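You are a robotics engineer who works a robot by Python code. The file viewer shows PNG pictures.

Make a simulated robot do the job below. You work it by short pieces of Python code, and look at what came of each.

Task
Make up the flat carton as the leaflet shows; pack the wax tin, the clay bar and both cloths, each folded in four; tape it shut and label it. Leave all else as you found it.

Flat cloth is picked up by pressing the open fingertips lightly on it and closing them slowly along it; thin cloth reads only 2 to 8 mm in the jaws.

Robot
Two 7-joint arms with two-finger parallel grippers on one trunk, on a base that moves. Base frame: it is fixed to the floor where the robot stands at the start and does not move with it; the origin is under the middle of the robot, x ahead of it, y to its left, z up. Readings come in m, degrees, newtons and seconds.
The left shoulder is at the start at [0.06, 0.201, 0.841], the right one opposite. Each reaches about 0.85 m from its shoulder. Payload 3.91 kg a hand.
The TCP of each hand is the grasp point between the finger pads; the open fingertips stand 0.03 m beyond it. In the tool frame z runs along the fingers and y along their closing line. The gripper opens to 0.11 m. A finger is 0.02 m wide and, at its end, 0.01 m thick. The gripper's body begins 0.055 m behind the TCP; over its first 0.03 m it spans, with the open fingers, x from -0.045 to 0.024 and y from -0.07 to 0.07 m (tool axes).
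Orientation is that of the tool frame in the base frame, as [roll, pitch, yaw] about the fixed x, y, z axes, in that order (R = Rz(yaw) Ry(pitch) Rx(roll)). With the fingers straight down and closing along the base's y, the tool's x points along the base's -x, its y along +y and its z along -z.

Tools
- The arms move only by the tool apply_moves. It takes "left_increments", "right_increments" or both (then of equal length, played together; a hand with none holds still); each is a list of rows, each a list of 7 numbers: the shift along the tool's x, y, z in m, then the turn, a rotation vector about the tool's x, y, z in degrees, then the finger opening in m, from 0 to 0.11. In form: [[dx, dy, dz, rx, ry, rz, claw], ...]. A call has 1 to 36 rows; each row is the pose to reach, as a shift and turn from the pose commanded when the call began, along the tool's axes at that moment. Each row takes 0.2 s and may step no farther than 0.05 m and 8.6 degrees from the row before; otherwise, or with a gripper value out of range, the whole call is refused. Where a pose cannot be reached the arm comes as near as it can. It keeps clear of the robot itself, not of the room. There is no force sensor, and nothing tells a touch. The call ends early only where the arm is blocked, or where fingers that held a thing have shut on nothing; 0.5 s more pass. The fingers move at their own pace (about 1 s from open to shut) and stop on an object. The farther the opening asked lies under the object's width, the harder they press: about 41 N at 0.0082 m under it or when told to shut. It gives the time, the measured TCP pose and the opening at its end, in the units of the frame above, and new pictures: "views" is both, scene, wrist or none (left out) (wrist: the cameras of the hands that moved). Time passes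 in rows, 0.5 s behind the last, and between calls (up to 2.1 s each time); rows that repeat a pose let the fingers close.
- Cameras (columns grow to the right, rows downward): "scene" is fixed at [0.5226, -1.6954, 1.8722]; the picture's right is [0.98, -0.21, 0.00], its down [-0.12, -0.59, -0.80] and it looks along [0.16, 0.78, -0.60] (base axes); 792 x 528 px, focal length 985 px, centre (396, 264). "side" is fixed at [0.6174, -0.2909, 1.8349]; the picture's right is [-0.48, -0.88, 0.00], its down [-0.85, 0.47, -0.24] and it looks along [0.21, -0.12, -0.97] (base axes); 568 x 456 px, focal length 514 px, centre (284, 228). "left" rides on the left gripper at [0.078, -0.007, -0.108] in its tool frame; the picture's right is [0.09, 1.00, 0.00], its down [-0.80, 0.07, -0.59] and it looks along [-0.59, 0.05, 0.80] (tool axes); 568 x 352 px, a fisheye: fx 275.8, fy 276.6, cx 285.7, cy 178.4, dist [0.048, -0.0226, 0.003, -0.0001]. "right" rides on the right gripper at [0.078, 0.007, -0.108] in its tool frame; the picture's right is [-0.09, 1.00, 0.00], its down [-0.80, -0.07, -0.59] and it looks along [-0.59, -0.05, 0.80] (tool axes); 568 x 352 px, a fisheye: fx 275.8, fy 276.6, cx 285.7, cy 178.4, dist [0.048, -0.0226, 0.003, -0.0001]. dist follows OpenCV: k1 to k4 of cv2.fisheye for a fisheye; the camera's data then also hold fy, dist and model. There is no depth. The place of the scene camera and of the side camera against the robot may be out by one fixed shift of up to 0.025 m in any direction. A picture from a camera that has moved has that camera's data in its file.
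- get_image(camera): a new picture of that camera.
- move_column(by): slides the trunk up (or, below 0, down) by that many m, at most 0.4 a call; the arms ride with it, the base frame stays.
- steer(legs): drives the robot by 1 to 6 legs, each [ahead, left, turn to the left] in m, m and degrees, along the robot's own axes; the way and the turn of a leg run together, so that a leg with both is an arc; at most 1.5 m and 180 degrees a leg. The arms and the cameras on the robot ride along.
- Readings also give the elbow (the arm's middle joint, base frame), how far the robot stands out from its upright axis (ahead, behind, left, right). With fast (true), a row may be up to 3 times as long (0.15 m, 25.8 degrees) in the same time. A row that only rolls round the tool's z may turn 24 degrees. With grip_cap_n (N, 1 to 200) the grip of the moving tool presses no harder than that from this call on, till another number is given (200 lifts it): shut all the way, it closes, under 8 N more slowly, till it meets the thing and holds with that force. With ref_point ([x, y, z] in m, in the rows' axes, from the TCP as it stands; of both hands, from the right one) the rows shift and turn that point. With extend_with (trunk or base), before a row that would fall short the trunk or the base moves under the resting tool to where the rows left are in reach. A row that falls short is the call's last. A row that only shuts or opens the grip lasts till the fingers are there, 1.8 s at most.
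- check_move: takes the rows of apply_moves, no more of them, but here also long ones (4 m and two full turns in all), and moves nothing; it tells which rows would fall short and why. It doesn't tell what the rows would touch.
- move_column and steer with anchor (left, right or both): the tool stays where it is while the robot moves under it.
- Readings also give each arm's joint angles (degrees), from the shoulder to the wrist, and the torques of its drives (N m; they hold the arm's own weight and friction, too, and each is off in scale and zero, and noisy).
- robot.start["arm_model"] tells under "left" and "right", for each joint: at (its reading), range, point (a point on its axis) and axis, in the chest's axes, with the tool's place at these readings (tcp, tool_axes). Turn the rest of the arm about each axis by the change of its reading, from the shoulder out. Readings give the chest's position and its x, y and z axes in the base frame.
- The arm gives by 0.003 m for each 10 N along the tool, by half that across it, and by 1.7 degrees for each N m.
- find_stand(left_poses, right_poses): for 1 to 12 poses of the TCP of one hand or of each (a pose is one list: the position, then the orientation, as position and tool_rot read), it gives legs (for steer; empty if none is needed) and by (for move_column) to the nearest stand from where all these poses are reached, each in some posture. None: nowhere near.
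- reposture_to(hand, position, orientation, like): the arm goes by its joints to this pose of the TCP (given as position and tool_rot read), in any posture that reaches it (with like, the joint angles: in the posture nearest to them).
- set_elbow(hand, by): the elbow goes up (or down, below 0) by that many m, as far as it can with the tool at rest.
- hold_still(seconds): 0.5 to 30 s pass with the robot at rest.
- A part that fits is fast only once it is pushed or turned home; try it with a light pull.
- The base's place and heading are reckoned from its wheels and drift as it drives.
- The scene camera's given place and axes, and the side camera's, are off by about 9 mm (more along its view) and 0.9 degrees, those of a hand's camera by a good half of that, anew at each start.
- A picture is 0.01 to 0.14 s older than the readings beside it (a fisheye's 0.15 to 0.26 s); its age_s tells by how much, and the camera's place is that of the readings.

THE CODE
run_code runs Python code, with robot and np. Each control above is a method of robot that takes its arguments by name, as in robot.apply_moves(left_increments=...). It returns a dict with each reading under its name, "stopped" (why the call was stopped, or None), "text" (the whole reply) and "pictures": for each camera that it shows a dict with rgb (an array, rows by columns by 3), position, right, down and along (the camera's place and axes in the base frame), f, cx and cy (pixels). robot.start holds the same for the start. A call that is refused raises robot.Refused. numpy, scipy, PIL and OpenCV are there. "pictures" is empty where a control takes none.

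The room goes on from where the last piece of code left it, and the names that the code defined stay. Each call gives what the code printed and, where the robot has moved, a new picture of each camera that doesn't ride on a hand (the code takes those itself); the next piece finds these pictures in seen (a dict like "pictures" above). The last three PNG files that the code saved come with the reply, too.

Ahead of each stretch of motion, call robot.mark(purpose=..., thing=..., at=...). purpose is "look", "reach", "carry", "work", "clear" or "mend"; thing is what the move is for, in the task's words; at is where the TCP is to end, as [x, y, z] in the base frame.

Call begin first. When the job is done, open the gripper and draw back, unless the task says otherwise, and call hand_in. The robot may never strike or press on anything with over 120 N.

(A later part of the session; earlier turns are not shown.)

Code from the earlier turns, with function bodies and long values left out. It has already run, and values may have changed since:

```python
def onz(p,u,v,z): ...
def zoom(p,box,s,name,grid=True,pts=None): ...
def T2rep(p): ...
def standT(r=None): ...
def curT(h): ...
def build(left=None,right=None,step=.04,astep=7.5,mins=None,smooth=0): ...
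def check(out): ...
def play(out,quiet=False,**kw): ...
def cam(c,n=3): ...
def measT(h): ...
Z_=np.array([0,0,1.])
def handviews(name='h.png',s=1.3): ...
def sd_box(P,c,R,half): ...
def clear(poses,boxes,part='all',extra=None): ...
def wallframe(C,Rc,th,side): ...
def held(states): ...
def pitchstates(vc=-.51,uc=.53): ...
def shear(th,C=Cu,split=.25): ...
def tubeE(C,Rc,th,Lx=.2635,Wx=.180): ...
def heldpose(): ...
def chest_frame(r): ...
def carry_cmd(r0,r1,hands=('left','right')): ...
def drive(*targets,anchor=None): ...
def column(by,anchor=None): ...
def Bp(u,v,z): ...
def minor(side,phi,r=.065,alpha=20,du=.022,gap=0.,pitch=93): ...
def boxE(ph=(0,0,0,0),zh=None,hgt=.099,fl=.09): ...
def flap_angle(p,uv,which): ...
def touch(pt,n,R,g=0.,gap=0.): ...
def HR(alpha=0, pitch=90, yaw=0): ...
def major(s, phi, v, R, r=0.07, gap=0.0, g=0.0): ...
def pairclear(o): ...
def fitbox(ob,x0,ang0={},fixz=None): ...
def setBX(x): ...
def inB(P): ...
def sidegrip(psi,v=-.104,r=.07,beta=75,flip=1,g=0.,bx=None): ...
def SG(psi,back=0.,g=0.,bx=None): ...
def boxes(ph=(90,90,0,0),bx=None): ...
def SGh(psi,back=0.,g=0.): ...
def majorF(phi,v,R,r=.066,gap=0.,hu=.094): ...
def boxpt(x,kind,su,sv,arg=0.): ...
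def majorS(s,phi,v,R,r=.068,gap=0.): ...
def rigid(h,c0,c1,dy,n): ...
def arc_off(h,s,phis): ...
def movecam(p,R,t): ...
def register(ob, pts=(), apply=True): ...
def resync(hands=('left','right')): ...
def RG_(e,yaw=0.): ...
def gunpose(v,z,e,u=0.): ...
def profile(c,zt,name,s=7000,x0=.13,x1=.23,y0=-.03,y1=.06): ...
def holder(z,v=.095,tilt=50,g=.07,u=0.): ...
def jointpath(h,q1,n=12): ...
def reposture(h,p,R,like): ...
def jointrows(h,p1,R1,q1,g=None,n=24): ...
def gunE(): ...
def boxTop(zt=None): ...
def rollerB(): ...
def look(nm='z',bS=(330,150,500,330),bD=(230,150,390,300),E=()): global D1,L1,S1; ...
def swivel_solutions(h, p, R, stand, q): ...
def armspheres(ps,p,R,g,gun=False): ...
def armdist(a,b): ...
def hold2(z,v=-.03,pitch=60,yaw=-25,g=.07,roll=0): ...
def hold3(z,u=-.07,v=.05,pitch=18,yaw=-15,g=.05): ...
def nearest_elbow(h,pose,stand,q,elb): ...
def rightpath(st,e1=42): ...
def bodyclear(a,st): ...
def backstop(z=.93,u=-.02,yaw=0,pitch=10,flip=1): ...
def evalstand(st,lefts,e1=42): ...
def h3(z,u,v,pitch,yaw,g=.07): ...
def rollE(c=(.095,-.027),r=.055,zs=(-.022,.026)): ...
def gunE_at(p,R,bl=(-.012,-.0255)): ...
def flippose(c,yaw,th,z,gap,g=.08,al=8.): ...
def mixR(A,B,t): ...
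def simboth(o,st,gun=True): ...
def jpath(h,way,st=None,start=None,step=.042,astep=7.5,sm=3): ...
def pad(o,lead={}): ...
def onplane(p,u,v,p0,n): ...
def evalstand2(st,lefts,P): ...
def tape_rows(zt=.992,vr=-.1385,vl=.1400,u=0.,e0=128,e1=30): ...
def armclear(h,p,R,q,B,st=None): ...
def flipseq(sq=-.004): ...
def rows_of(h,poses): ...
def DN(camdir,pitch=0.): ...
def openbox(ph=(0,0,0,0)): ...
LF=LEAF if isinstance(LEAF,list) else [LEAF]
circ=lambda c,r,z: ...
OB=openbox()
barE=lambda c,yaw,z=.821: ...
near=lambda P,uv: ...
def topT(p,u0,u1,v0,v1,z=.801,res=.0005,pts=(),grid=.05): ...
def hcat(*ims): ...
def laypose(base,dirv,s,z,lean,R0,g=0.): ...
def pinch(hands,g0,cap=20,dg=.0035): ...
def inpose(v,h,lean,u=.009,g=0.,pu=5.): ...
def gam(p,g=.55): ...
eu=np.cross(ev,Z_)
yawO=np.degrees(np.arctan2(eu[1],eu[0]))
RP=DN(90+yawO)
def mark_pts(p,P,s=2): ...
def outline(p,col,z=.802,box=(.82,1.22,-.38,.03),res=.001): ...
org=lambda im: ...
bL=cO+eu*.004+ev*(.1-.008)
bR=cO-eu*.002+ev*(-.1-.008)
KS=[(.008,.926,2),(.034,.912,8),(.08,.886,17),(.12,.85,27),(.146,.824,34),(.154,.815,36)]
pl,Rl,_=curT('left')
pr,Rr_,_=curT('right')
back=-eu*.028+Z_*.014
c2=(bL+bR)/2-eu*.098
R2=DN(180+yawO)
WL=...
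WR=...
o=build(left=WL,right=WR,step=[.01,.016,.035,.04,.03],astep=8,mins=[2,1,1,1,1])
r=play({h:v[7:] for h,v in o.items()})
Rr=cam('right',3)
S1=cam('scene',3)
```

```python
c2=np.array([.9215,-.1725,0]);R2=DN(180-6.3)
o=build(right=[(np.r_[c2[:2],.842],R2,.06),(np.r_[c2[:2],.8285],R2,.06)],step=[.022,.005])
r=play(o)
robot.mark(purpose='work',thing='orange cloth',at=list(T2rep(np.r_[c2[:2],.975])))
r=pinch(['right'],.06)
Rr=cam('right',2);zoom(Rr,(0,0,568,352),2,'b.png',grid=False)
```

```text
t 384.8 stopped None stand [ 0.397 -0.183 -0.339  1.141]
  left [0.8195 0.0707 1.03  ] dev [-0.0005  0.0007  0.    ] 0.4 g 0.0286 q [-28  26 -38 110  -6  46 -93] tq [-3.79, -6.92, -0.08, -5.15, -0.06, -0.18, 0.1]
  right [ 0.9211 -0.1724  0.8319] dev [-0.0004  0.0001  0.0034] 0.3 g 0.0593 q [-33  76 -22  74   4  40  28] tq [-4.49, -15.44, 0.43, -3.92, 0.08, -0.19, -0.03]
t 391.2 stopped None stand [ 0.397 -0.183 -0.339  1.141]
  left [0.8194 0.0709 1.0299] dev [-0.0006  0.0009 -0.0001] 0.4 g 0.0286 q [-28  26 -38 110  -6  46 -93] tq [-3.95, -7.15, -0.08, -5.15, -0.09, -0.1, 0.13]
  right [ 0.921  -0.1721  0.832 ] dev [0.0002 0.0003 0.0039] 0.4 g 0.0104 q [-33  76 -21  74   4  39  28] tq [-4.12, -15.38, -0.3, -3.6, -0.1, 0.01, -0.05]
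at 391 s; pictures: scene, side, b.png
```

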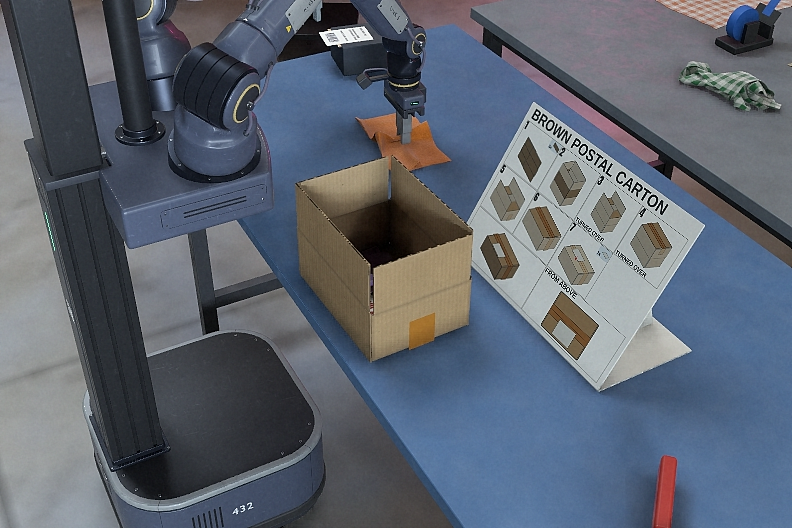

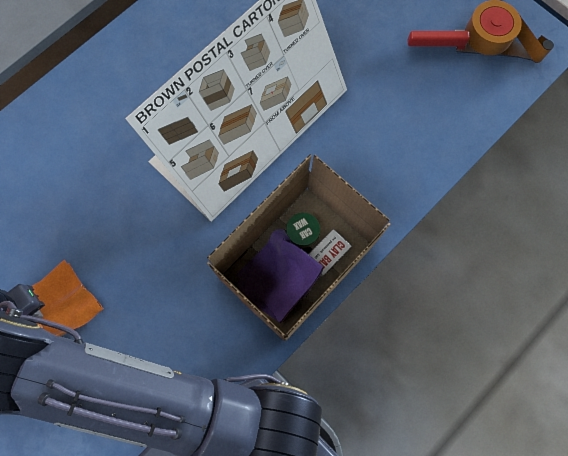

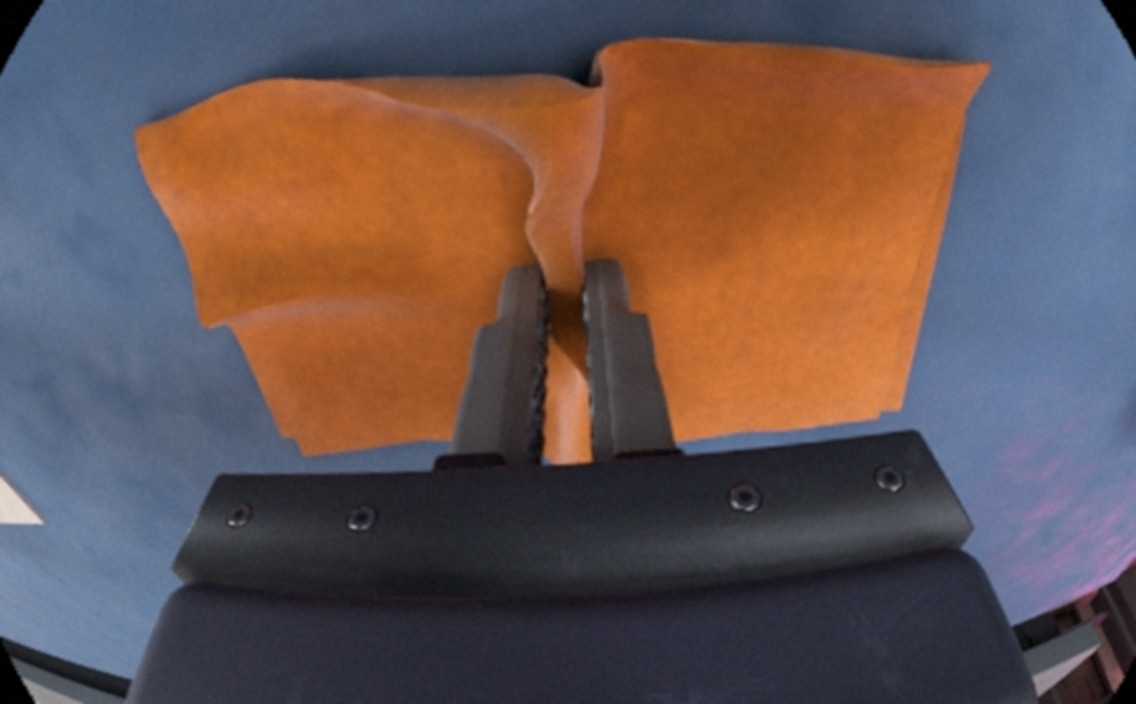

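```python
o=build(right=[(np.r_[c2[:2],.85],R2,0.),(np.r_[c2[:2],.975],R2,0.)],step=[.012,.02])
r=play(o)
Rr=cam('right',2);zoom(Rr,(100,0,468,252),3,'b.png',grid=False);S1=cam('scene',4);zoom(S1,(350,40,470,170),7,'a.png')
L1=cam('left',2);zoom(L1,(0,0,568,352),2,'c.png',grid=False)
```

```text
t 393.4 stopped None stand [ 0.397 -0.183 -0.339  1.141]
  left [0.8195 0.0707 1.0298] dev [-0.0005  0.0007 -0.0002] 0.4 g 0.0286 q [-28  26 -38 110  -6  46 -93] tq [-4.05, -7.1, -0.12, -5.36, -0.1, -0.12, 0.11]
  right [ 0.92   -0.1725  0.9758] dev [-0.0015 -0.      0.0008] 0.3 g 0.0099 q [-39  60 -23  77   2  54  29] tq [-4.96, -16.04, -0.33, -6.4, -0.04, 0.14, 0.02]
at 394 s; pictures: scene, side, b.png, a.png, c.png
```

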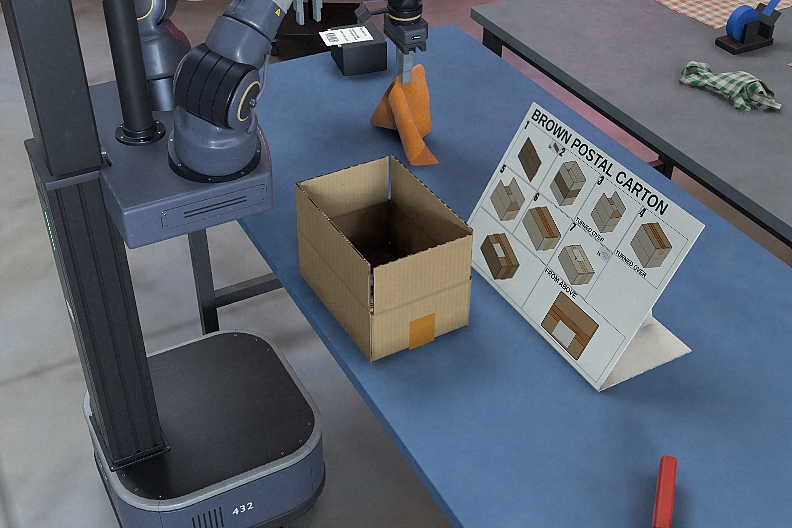

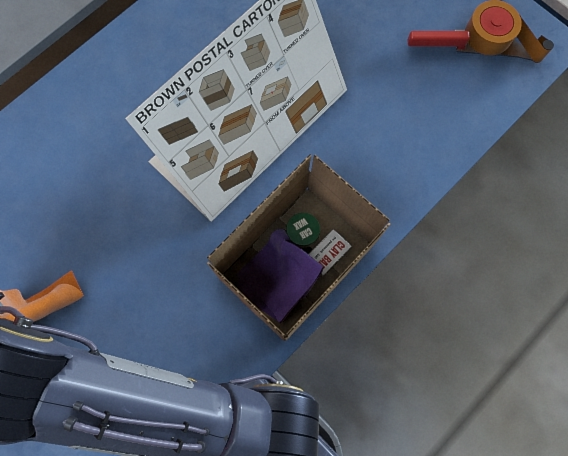

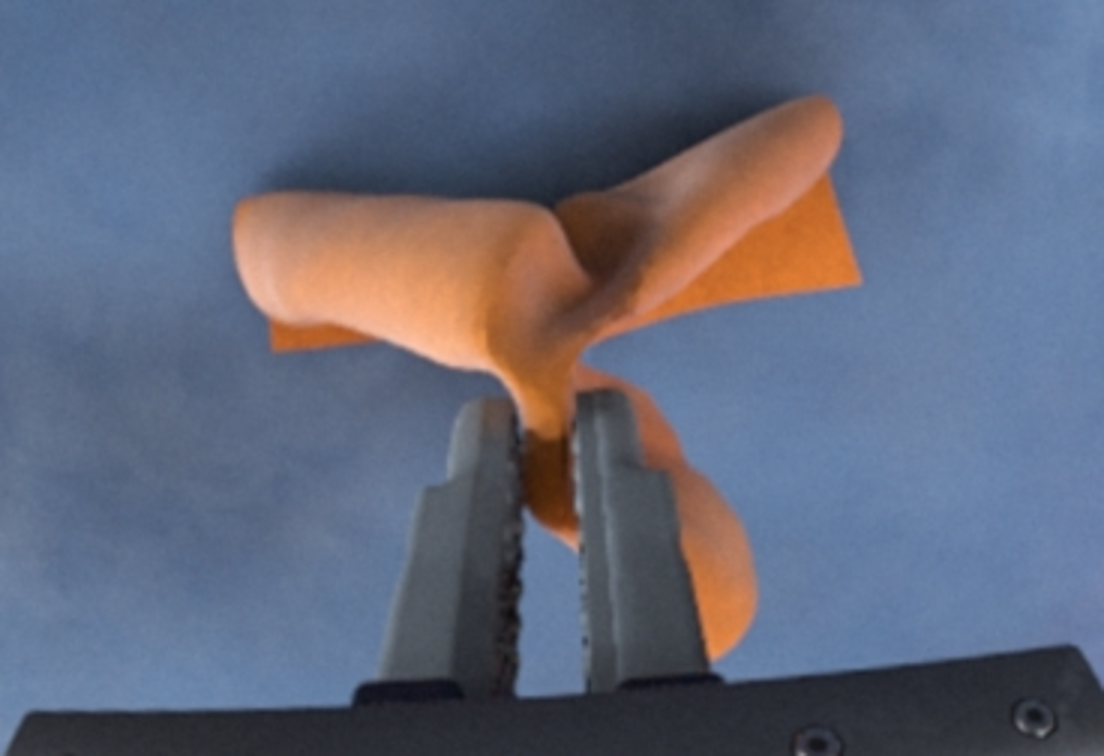

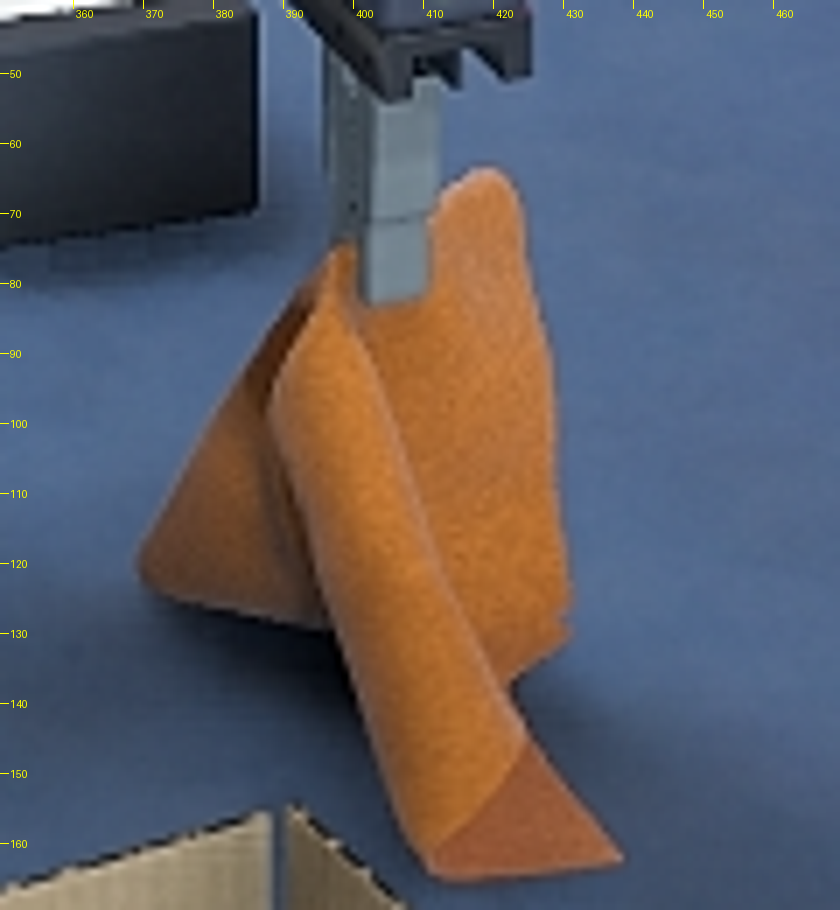

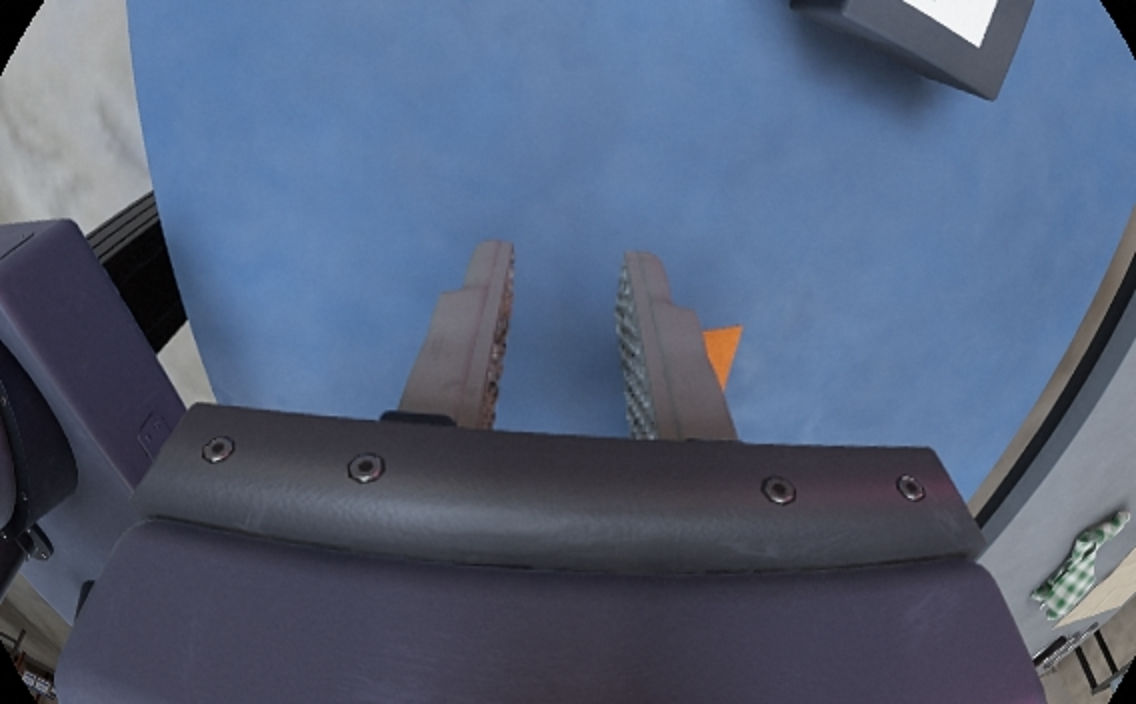

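```python
Rr=cam('right',3);S1=cam('scene',4);D1=cam('side',4)
print('right cam corners',onz(Rr,100+272/3,351/3,.802),onz(Rr,100+861/3,284/3,.802))
print('scene corner',onz(S1,350+623/7,40+858/7,.802),'roll',onz(S1,350+430/7,40+878/7,.805))
hcat(topT(Rr,.78,1.08,-.35,.03,z=.802,res=.0006,pts=[measT('right')[0]]),topT(D1,.78,1.08,-.35,.03,z=.802,res=.0006,pts=[measT('right')[0]])).save('a.png')
```

```text
right cam corners [ 0.9441 -0.2834  0.802 ] [ 0.9607 -0.0644  0.802 ]
scene corner [ 0.9451 -0.2846  0.802 ] roll [ 0.8868 -0.2723  0.805 ]
at 394 s; pictures: a.png
```

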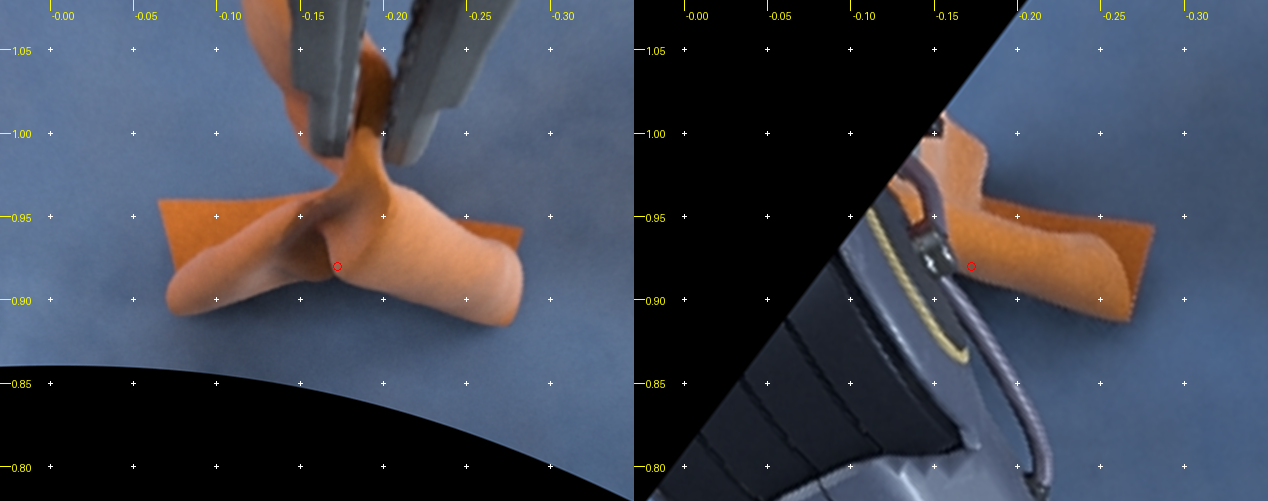

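```python
KS=[(.045,.925,5),(.095,.888,14),(.128,.85,22),(.14,.83,25)]
o=build(right=[laypose(c2,-eu,*k,R2) for k in KS],step=.018,astep=6)
rr=check(o);print(clear(o['right'],OB+LF));simboth(pad({'left':[curT('left')],'right':o['right']}),standT(),gun=False)
if 'every row' in rr['text']:
    robot.mark(purpose='mend',thing='orange cloth',at=list(T2rep(o['right'][-1][0])))
    r=play(o)
    Rr=cam('right',2);zoom(Rr,(0,0,568,352),2,'b.png',grid=False);S1=cam('scene',4);zoom(S1,(300,70,470,200),6,'a.png')
```

```text
12 rows: every row is in reach
[0.29  0.282 0.275 0.27  0.266 0.263 0.26  0.26  0.259 0.259 0.259 0.259]
left err 0.0000 mar 43 [[-26.0, 26.0, -37.0, 109.0, -6.0, 47.0, -93.0], [-24.0, 26.0, -33.0, 109.0, -9.0, 47.0, -91.0], [-21.0, 25.0, -30.0, 109.0, -11.0, 47.0, -89.0], [-19.0, 25.0, -27.0, 109.0, -12.0, 48.0, -87.0]] [-18.  24. -26. 109. -13.  48. -87.]
right err 0.0000 mar 35 [[-40.0, 59.0, -23.0, 81.0, 2.0, 50.0, 31.0], [-47.0, 57.0, -25.0, 95.0, -1.0, 35.0, 37.0], [-56.0, 60.0, -29.0, 107.0, -2.0, 20.0, 45.0], [-67.0, 69.0, -33.0, 115.0, 2.0, 3.0, 54.0]] [-71.  75. -34. 117.   6.  -3.  56.]
arms [0.119, 0.113, 0.111, 0.112, 0.114, 0.118, 0.12, 0.124, 0.109, 0.085, 0.07, 0.053]
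t 397.2 stopped None stand [ 0.397 -0.183 -0.339  1.141]
  left [0.8194 0.0711 1.0297] dev [-0.0006  0.0011 -0.0003] 0.4 g 0.0286 q [-28  26 -38 110  -6  46 -93] tq [-4.06, -6.86, -0.04, -5.25, -0.04, -0.14, 0.11]
  right [ 0.7686 -0.1569  0.8578] dev [-0.0009  0.0004  0.0006] 0.3 g 0.0099 q [-72  75 -34 117   8  -3  54] tq [-1.84, -14.05, -2.47, -1.65, -0.09, -0.31, -0.04]
at 397 s; pictures: scene, side, b.png, a.png
```

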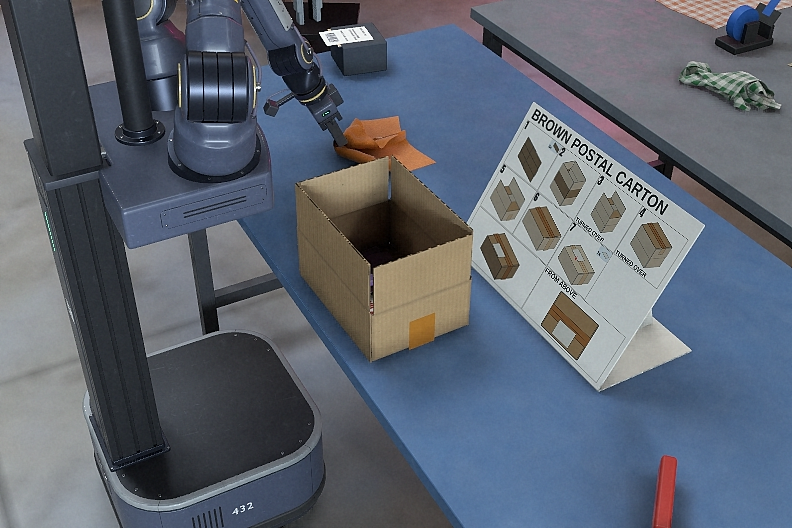

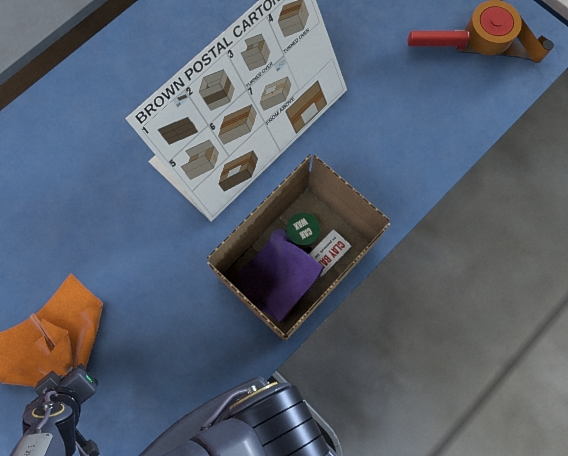

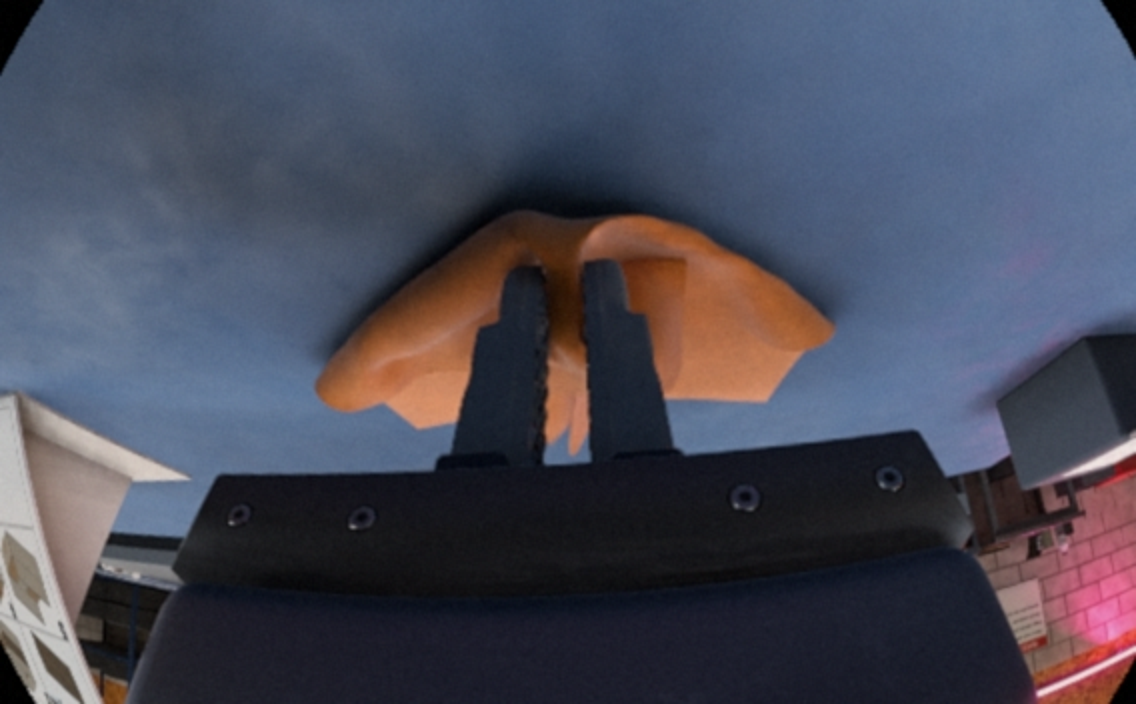

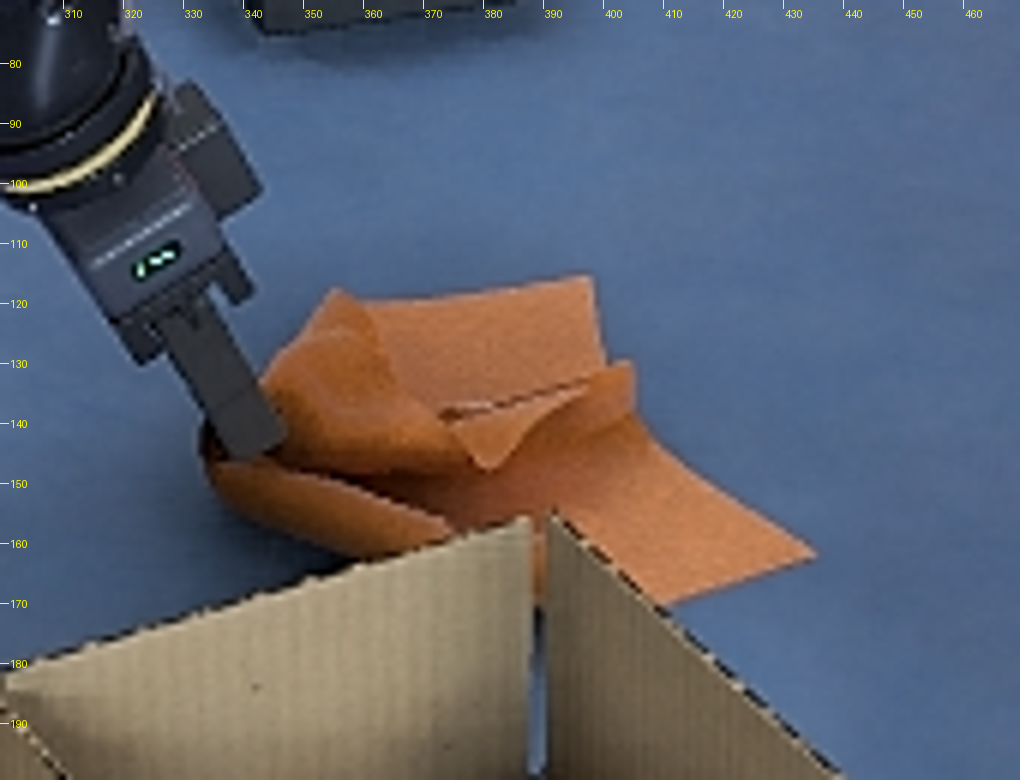

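```python
pr,Rr_,_=curT('right');pl,Rl,gl=curT('left')
WR=[(pr+Z_*.001,Rr_,.035),(pr-Rr_[:,2]*.035+Z_*.01,Rr_,.04),(np.array([.83,-.21,.94]),DN(215,4),.04),(np.array([.905,-.255,.915]),DN(258),.04)]
WL=[(pl,Rl,gl),(pl+np.array([.005,0,0]),Rl,.03),(np.array([.885,.01,.985]),DN(90),.04),(np.array([.925,-.08,.915]),DN(90),.04)]
o=build(left=WL,right=WR,step=[.01,.022,.035,.035],astep=8,mins=[2,1,1,1])
rr=check(o);simboth(o,standT(),gun=False);print(clear(o['right'],LF+OB))
```

```text
16 rows: every row is in reach
left err 0.0000 mar 43 [[-26.0, 27.0, -37.0, 109.0, -6.0, 47.0, -93.0], [-22.0, 29.0, -31.0, 106.0, -8.0, 47.0, -90.0], [-20.0, 38.0, -24.0, 99.0, -8.0, 46.0, -84.0], [-20.0, 49.0, -19.0, 92.0, -8.0, 44.0, -77.0]] [-21.  57. -16.  85.  -9.  43. -72.]
right err 0.0000 mar 32 [[-71.0, 75.0, -33.0, 117.0, 8.0, -3.0, 53.0], [-69.0, 63.0, -33.0, 120.0, 2.0, 3.0, 44.0], [-38.0, 50.0, -15.0, 109.0, -17.0, 25.0, 13.0], [-21.0, 52.0, -4.0, 97.0, -24.0, 39.0, -18.0]] [-14.  56.   1.  88. -29.  45. -41.]
arms [0.041, 0.043, 0.052, 0.064, 0.094, 0.123, 0.117, 0.113, 0.111, 0.111, 0.107, 0.099, 0.09, 0.082, 0.074, 0.066]
[0.259 0.259 0.259 0.259 0.249 0.236 0.228 0.226 0.214 0.202 0.193 0.189 0.191 0.191 0.192 0.195]
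at 397 s; pictures: scene, side
```

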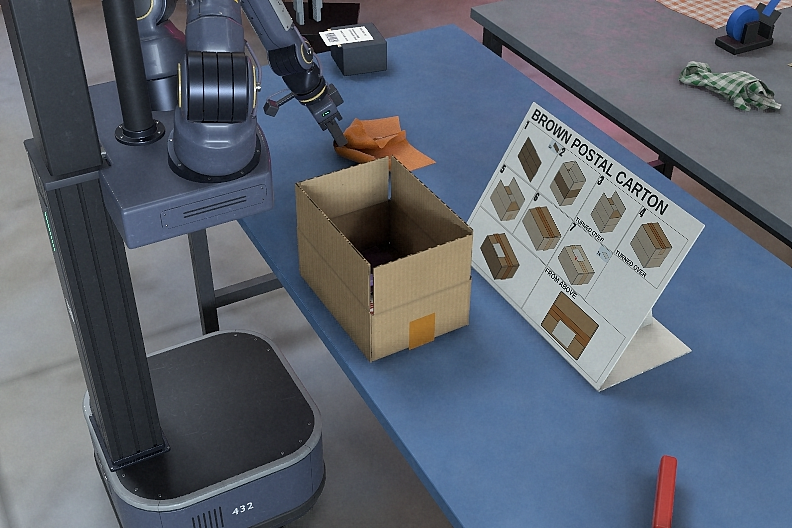

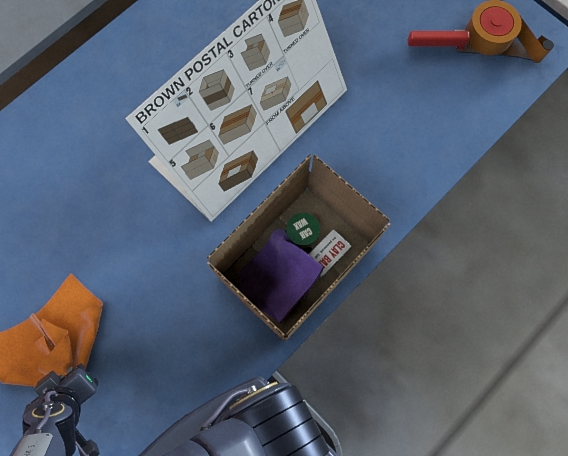

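```python
robot.mark(purpose='mend',thing='orange cloth',at=list(T2rep(o['right'][-1][0])))
r=play(o)
Rr=cam('right',3);L1=cam('left',3)
pts=[measT('left')[0],measT('right')[0]]
hcat(topT(L1,.72,1.03,-.35,.0,z=.802,res=.0005,pts=pts),topT(Rr,.72,1.03,-.35,.0,z=.802,res=.0005,pts=pts)).save('a.png')
handviews('h.png');
```

```text
t 402.2 stopped None stand [ 0.397 -0.183 -0.339  1.14 ]
  left [ 0.9248 -0.0799  0.9157] dev [-0.0002  0.0001  0.0007] 0.4 g 0.0395 q [-28  59 -27  86   5  42 -82] tq [-5.56, -14.72, -1.1, -4.71, -0.14, 0.0, 0.08]
  right [ 0.9036 -0.256   0.9153] dev [-0.0014 -0.001   0.0003] 0.3 g 0.04 q [-14  56   1  89 -30  44 -41] tq [-5.44, -16.23, 2.14, -4.5, -0.02, 0.04, 0.04]
at 402 s; pictures: scene, side, a.png, h.png
```

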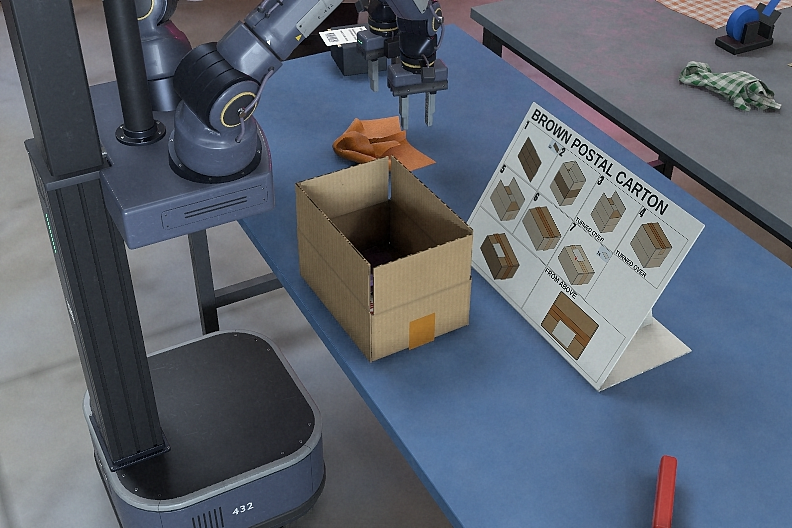

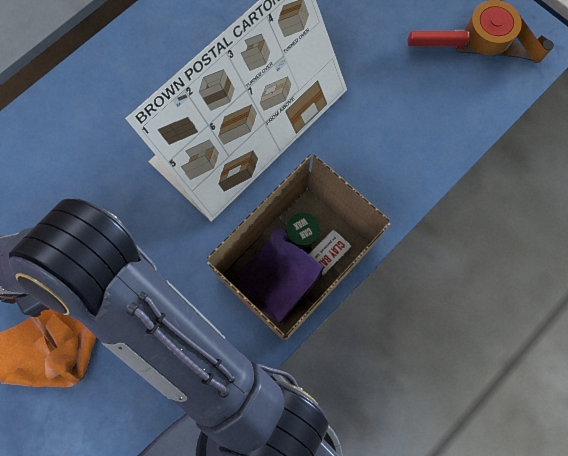

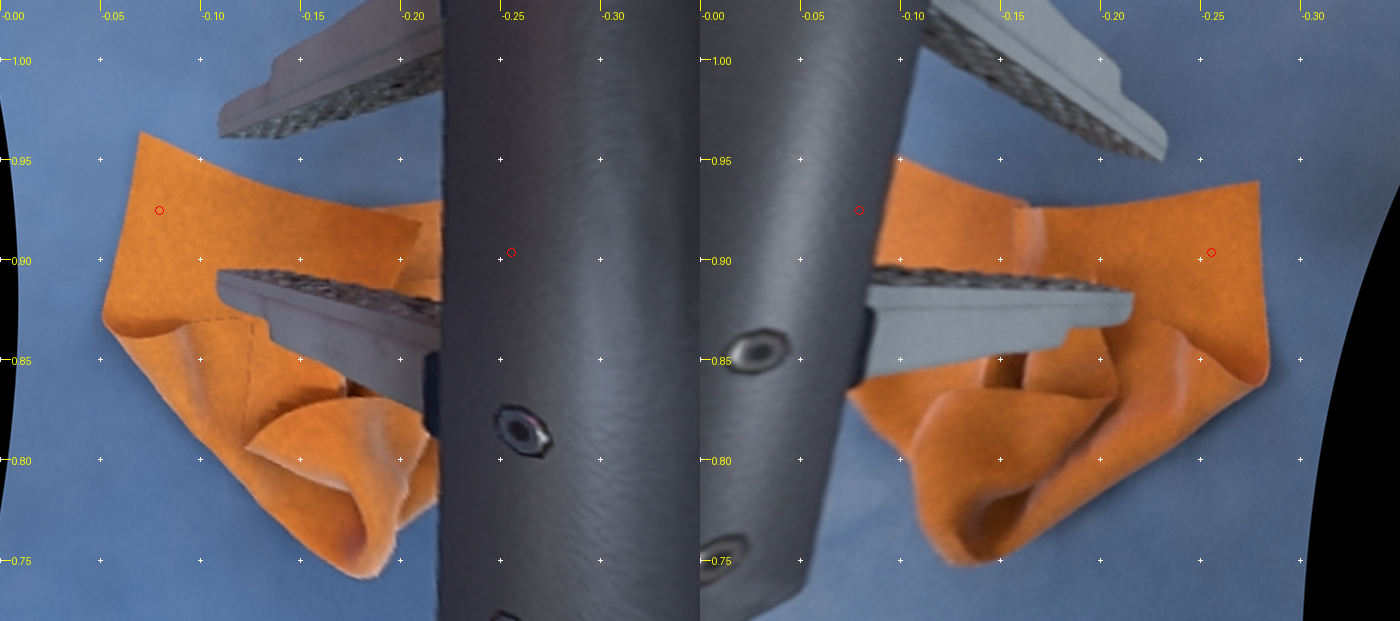

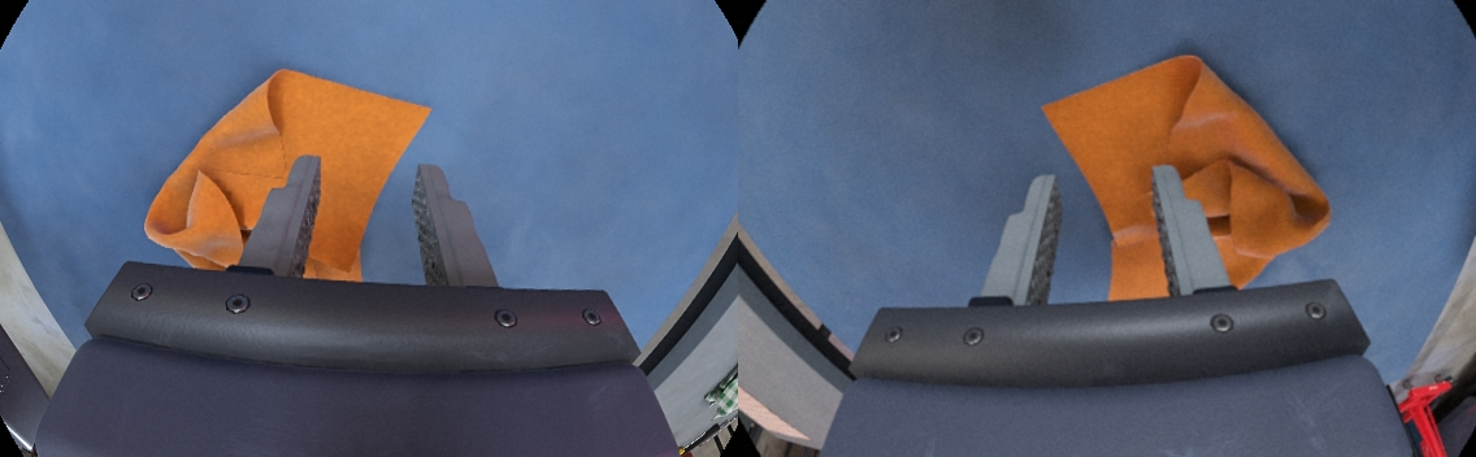

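```python
pL=np.array([.9235,-.0856,0]);pR=np.array([.9047,-.2573,0]);RL=DN(74);RR=DN(276)
o=build(left=[(pL+Z_*.842,RL,.046),(pL+Z_*.8275,RL,.046)],right=[(pR+Z_*.842,RR,.046),(pR+Z_*.8275,RR,.046)],step=[.022,.005])
rr=check(o);simboth(o,standT(),gun=False)
robot.mark(purpose='mend',thing='orange cloth',at=list(T2rep(o['right'][-1][0])))
r=play(o)
handviews('h.png');
```

```text
7 rows: every row is in reach
left err 0.0000 mar 50 [[-25.0, 61.0, -25.0, 85.0, 3.0, 41.0, -84.0], [-24.0, 63.0, -23.0, 85.0, 1.0, 39.0, -86.0], [-22.0, 65.0, -21.0, 84.0, -2.0, 37.0, -88.0], [-20.0, 67.0, -18.0, 83.0, -5.0, 35.0, -90.0], [-19.0, 67.0, -18.0, 83.0, -6.0, 35.0, -89.0], [-18.0, 68.0, -17.0, 83.0, -8.0, 35.0, -88.0], [-17.0, 68.0, -16.0, 82.0, -9.0, 34.0, -87.0]] [-17.  68. -16.  82.  -9.  34. -87.]
right err 0.0000 mar 51 [[-13.0, 59.0, 1.0, 88.0, -31.0, 43.0, -45.0], [-12.0, 61.0, 2.0, 87.0, -33.0, 42.0, -48.0], [-11.0, 63.0, 2.0, 87.0, -34.0, 40.0, -52.0], [-10.0, 66.0, 2.0, 86.0, -36.0, 39.0, -55.0], [-10.0, 66.0, 2.0, 85.0, -36.0, 38.0, -55.0], [-10.0, 67.0, 2.0, 85.0, -36.0, 38.0, -55.0], [-10.0, 67.0, 2.0, 85.0, -37.0, 37.0, -55.0]] [-10.  67.   2.  85. -37.  37. -55.]
arms [0.065, 0.064, 0.064, 0.061, 0.061, 0.061, 0.061]
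t 403.9 stopped None stand [ 0.397 -0.183 -0.339  1.141]
  left [ 0.9237 -0.0847  0.8315] dev [0.0002 0.0009 0.004 ] 0.3 g 0.0445 q [-21  69 -21  83   0  34 -93] tq [-6.02, -12.43, -0.28, -2.99, 0.03, -0.01, 0.2]
  right [ 0.9033 -0.2578  0.8315] dev [-0.0014 -0.0005  0.004 ] 0.2 g 0.045 q [-10  66   2  86 -37  37 -54] tq [-3.8, -13.53, 1.54, -3.45, -0.11, -0.14, -0.06]
at 404 s; pictures: scene, side, h.png
```

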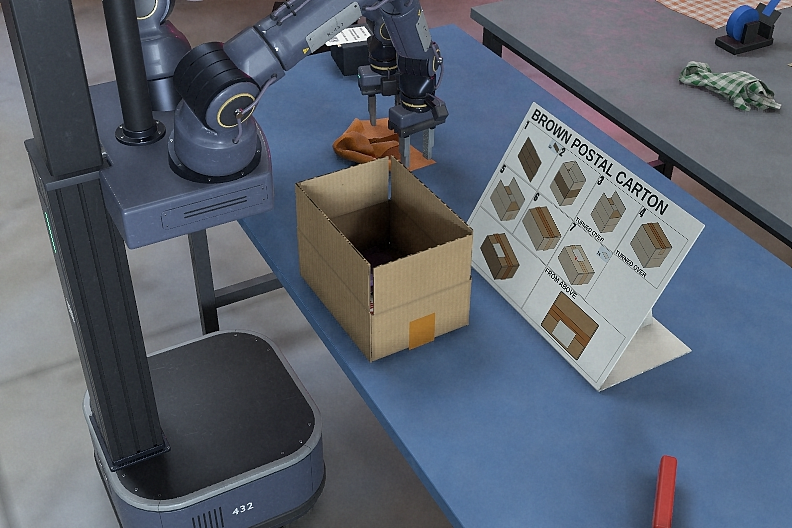

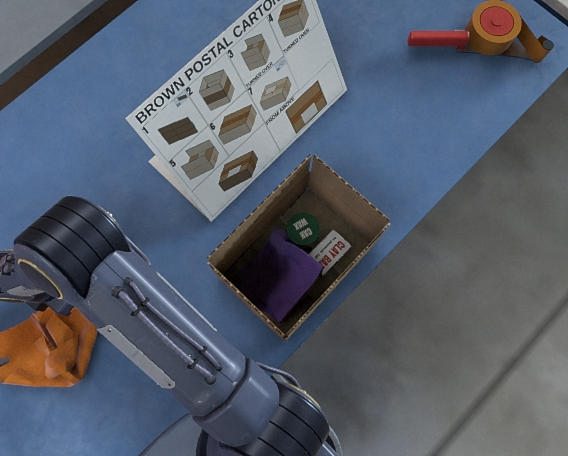

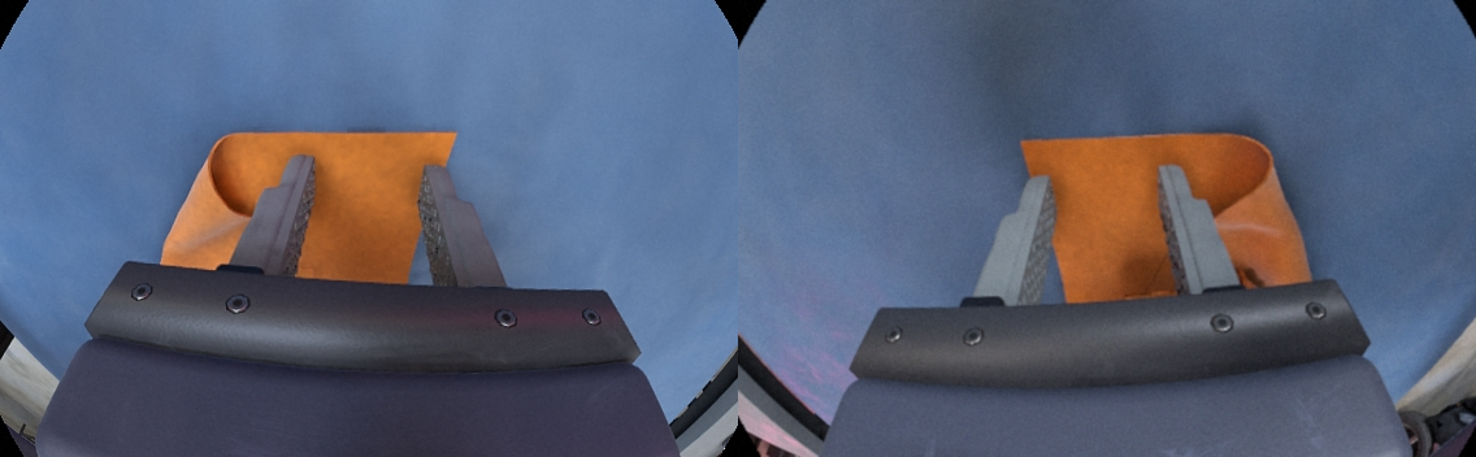

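```python
r=pinch(['left','right'],.046)
handviews('h.png');
```

```text
t 407.4 stopped None stand [ 0.397 -0.183 -0.339  1.141]
  left [ 0.9245 -0.0848  0.8314] dev [0.0009 0.0003 0.0042] 0.7 g 0.0026 q [-22  69 -21  83   0  34 -93] tq [-5.17, -11.62, -0.09, -2.13, 0.05, -0.04, 0.16]
  right [ 0.9039 -0.2577  0.8314] dev [-0.0008  0.0001  0.0042] 0.2 g 0.0023 q [-10  66   2  86 -37  37 -54] tq [-3.68, -13.12, 1.02, -3.45, -0.25, -0.17, -0.02]
at 407 s; pictures: scene, side, h.png
```

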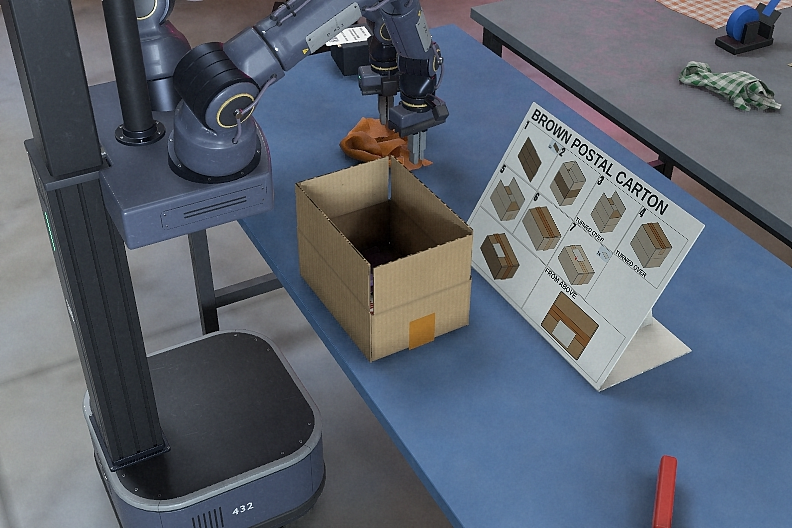

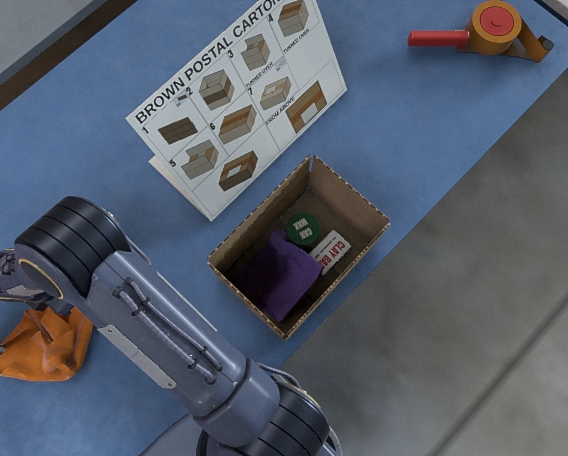

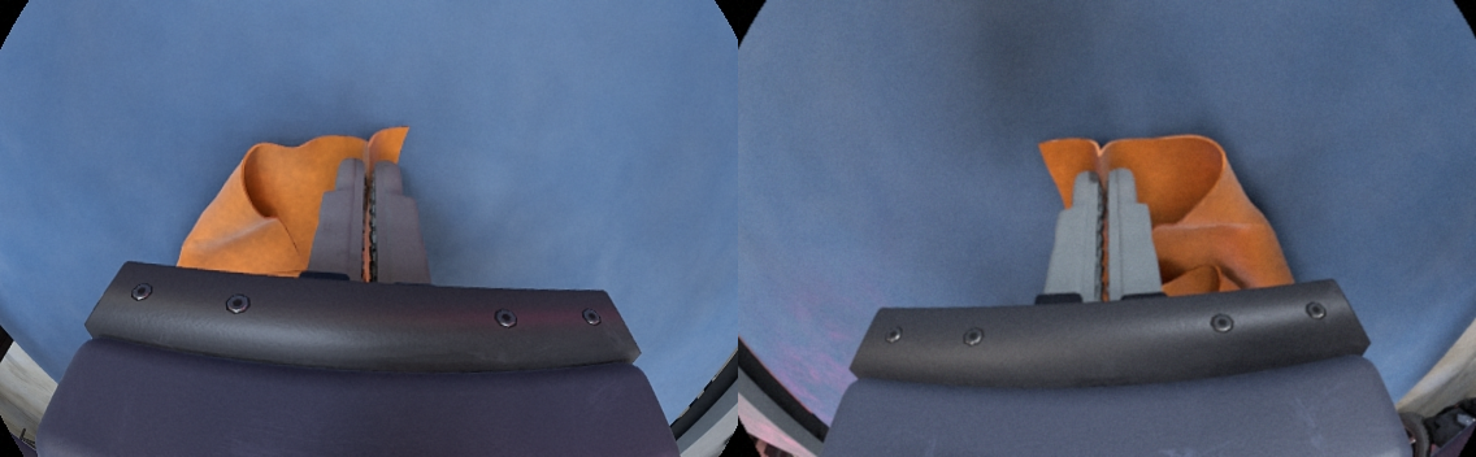

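```python
VC=-.172
def two(u,zt,half=.108,g=0.,lean=0.):
    return (laypose([u,VC+half],np.array([1.,0,0]),0,zt,lean,DN(90),g),laypose([u,VC-half],np.array([1.,0,0]),0,zt,lean,DN(270),g))
W=[((pL+Z_*.845,RL,0.),(pR+Z_*.845,RR,0.)),two(.915,.875,.104),two(.875,.97,.108),two(.815,1.055,.108)]
o=build(left=[w[0] for w in W],right=[w[1] for w in W],step=[.012,.018,.025,.025],astep=6,smooth=1)
rr=check(o);simboth(o,standT(),gun=False)
if 'every row' in rr['text']:
    robot.mark(purpose='mend',thing='orange cloth',at=list(T2rep(o['right'][-1][0])))
    r=play(o)
    handviews('h.png');S1=cam('scene',4);zoom(S1,(270,0,470,180),5,'a.png')
```

```text
16 rows: every row is in reach
left err 0.0000 mar 47 [[-20.0, 68.0, -20.0, 83.0, -2.0, 35.0, -92.0], [-22.0, 60.0, -20.0, 87.0, -4.0, 39.0, -80.0], [-25.0, 48.0, -20.0, 94.0, -7.0, 44.0, -74.0], [-30.0, 35.0, -20.0, 101.0, -11.0, 51.0, -69.0]] [-35.  25. -19. 105. -13.  58. -65.]
right err 0.0000 mar 49 [[-9.0, 66.0, 2.0, 85.0, -37.0, 38.0, -55.0], [-9.0, 59.0, 3.0, 87.0, -33.0, 44.0, -54.0], [-11.0, 48.0, 5.0, 93.0, -31.0, 49.0, -54.0], [-14.0, 36.0, 6.0, 99.0, -28.0, 56.0, -53.0]] [-17.  27.   8. 103. -25.  61. -52.]
arms [0.061, 0.064, 0.071, 0.08, 0.089, 0.096, 0.1, 0.101, 0.103, 0.104, 0.106, 0.106, 0.106, 0.106, 0.106, 0.106]
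t 411.7 stopped None stand [ 0.397 -0.183 -0.339  1.141]
  left [ 0.813  -0.0639  1.0852] dev [-0.002   0.0001  0.0002] 0.3 g 0.0026 q [-49  28 -37 106  -4  56 -73] tq [-4.03, -7.38, -0.39, -5.62, -0.15, -0.04, 0.19]
  right [ 0.8129 -0.2805  1.0854] dev [-0.0021 -0.0005  0.0004] 0.1 g 0.0023 q [-16  26  10 104 -26  61 -51] tq [-3.5, -10.71, 2.43, -5.79, 0.0, 0.1, 0.03]
at 413 s; pictures: scene, side, h.png, a.png
```

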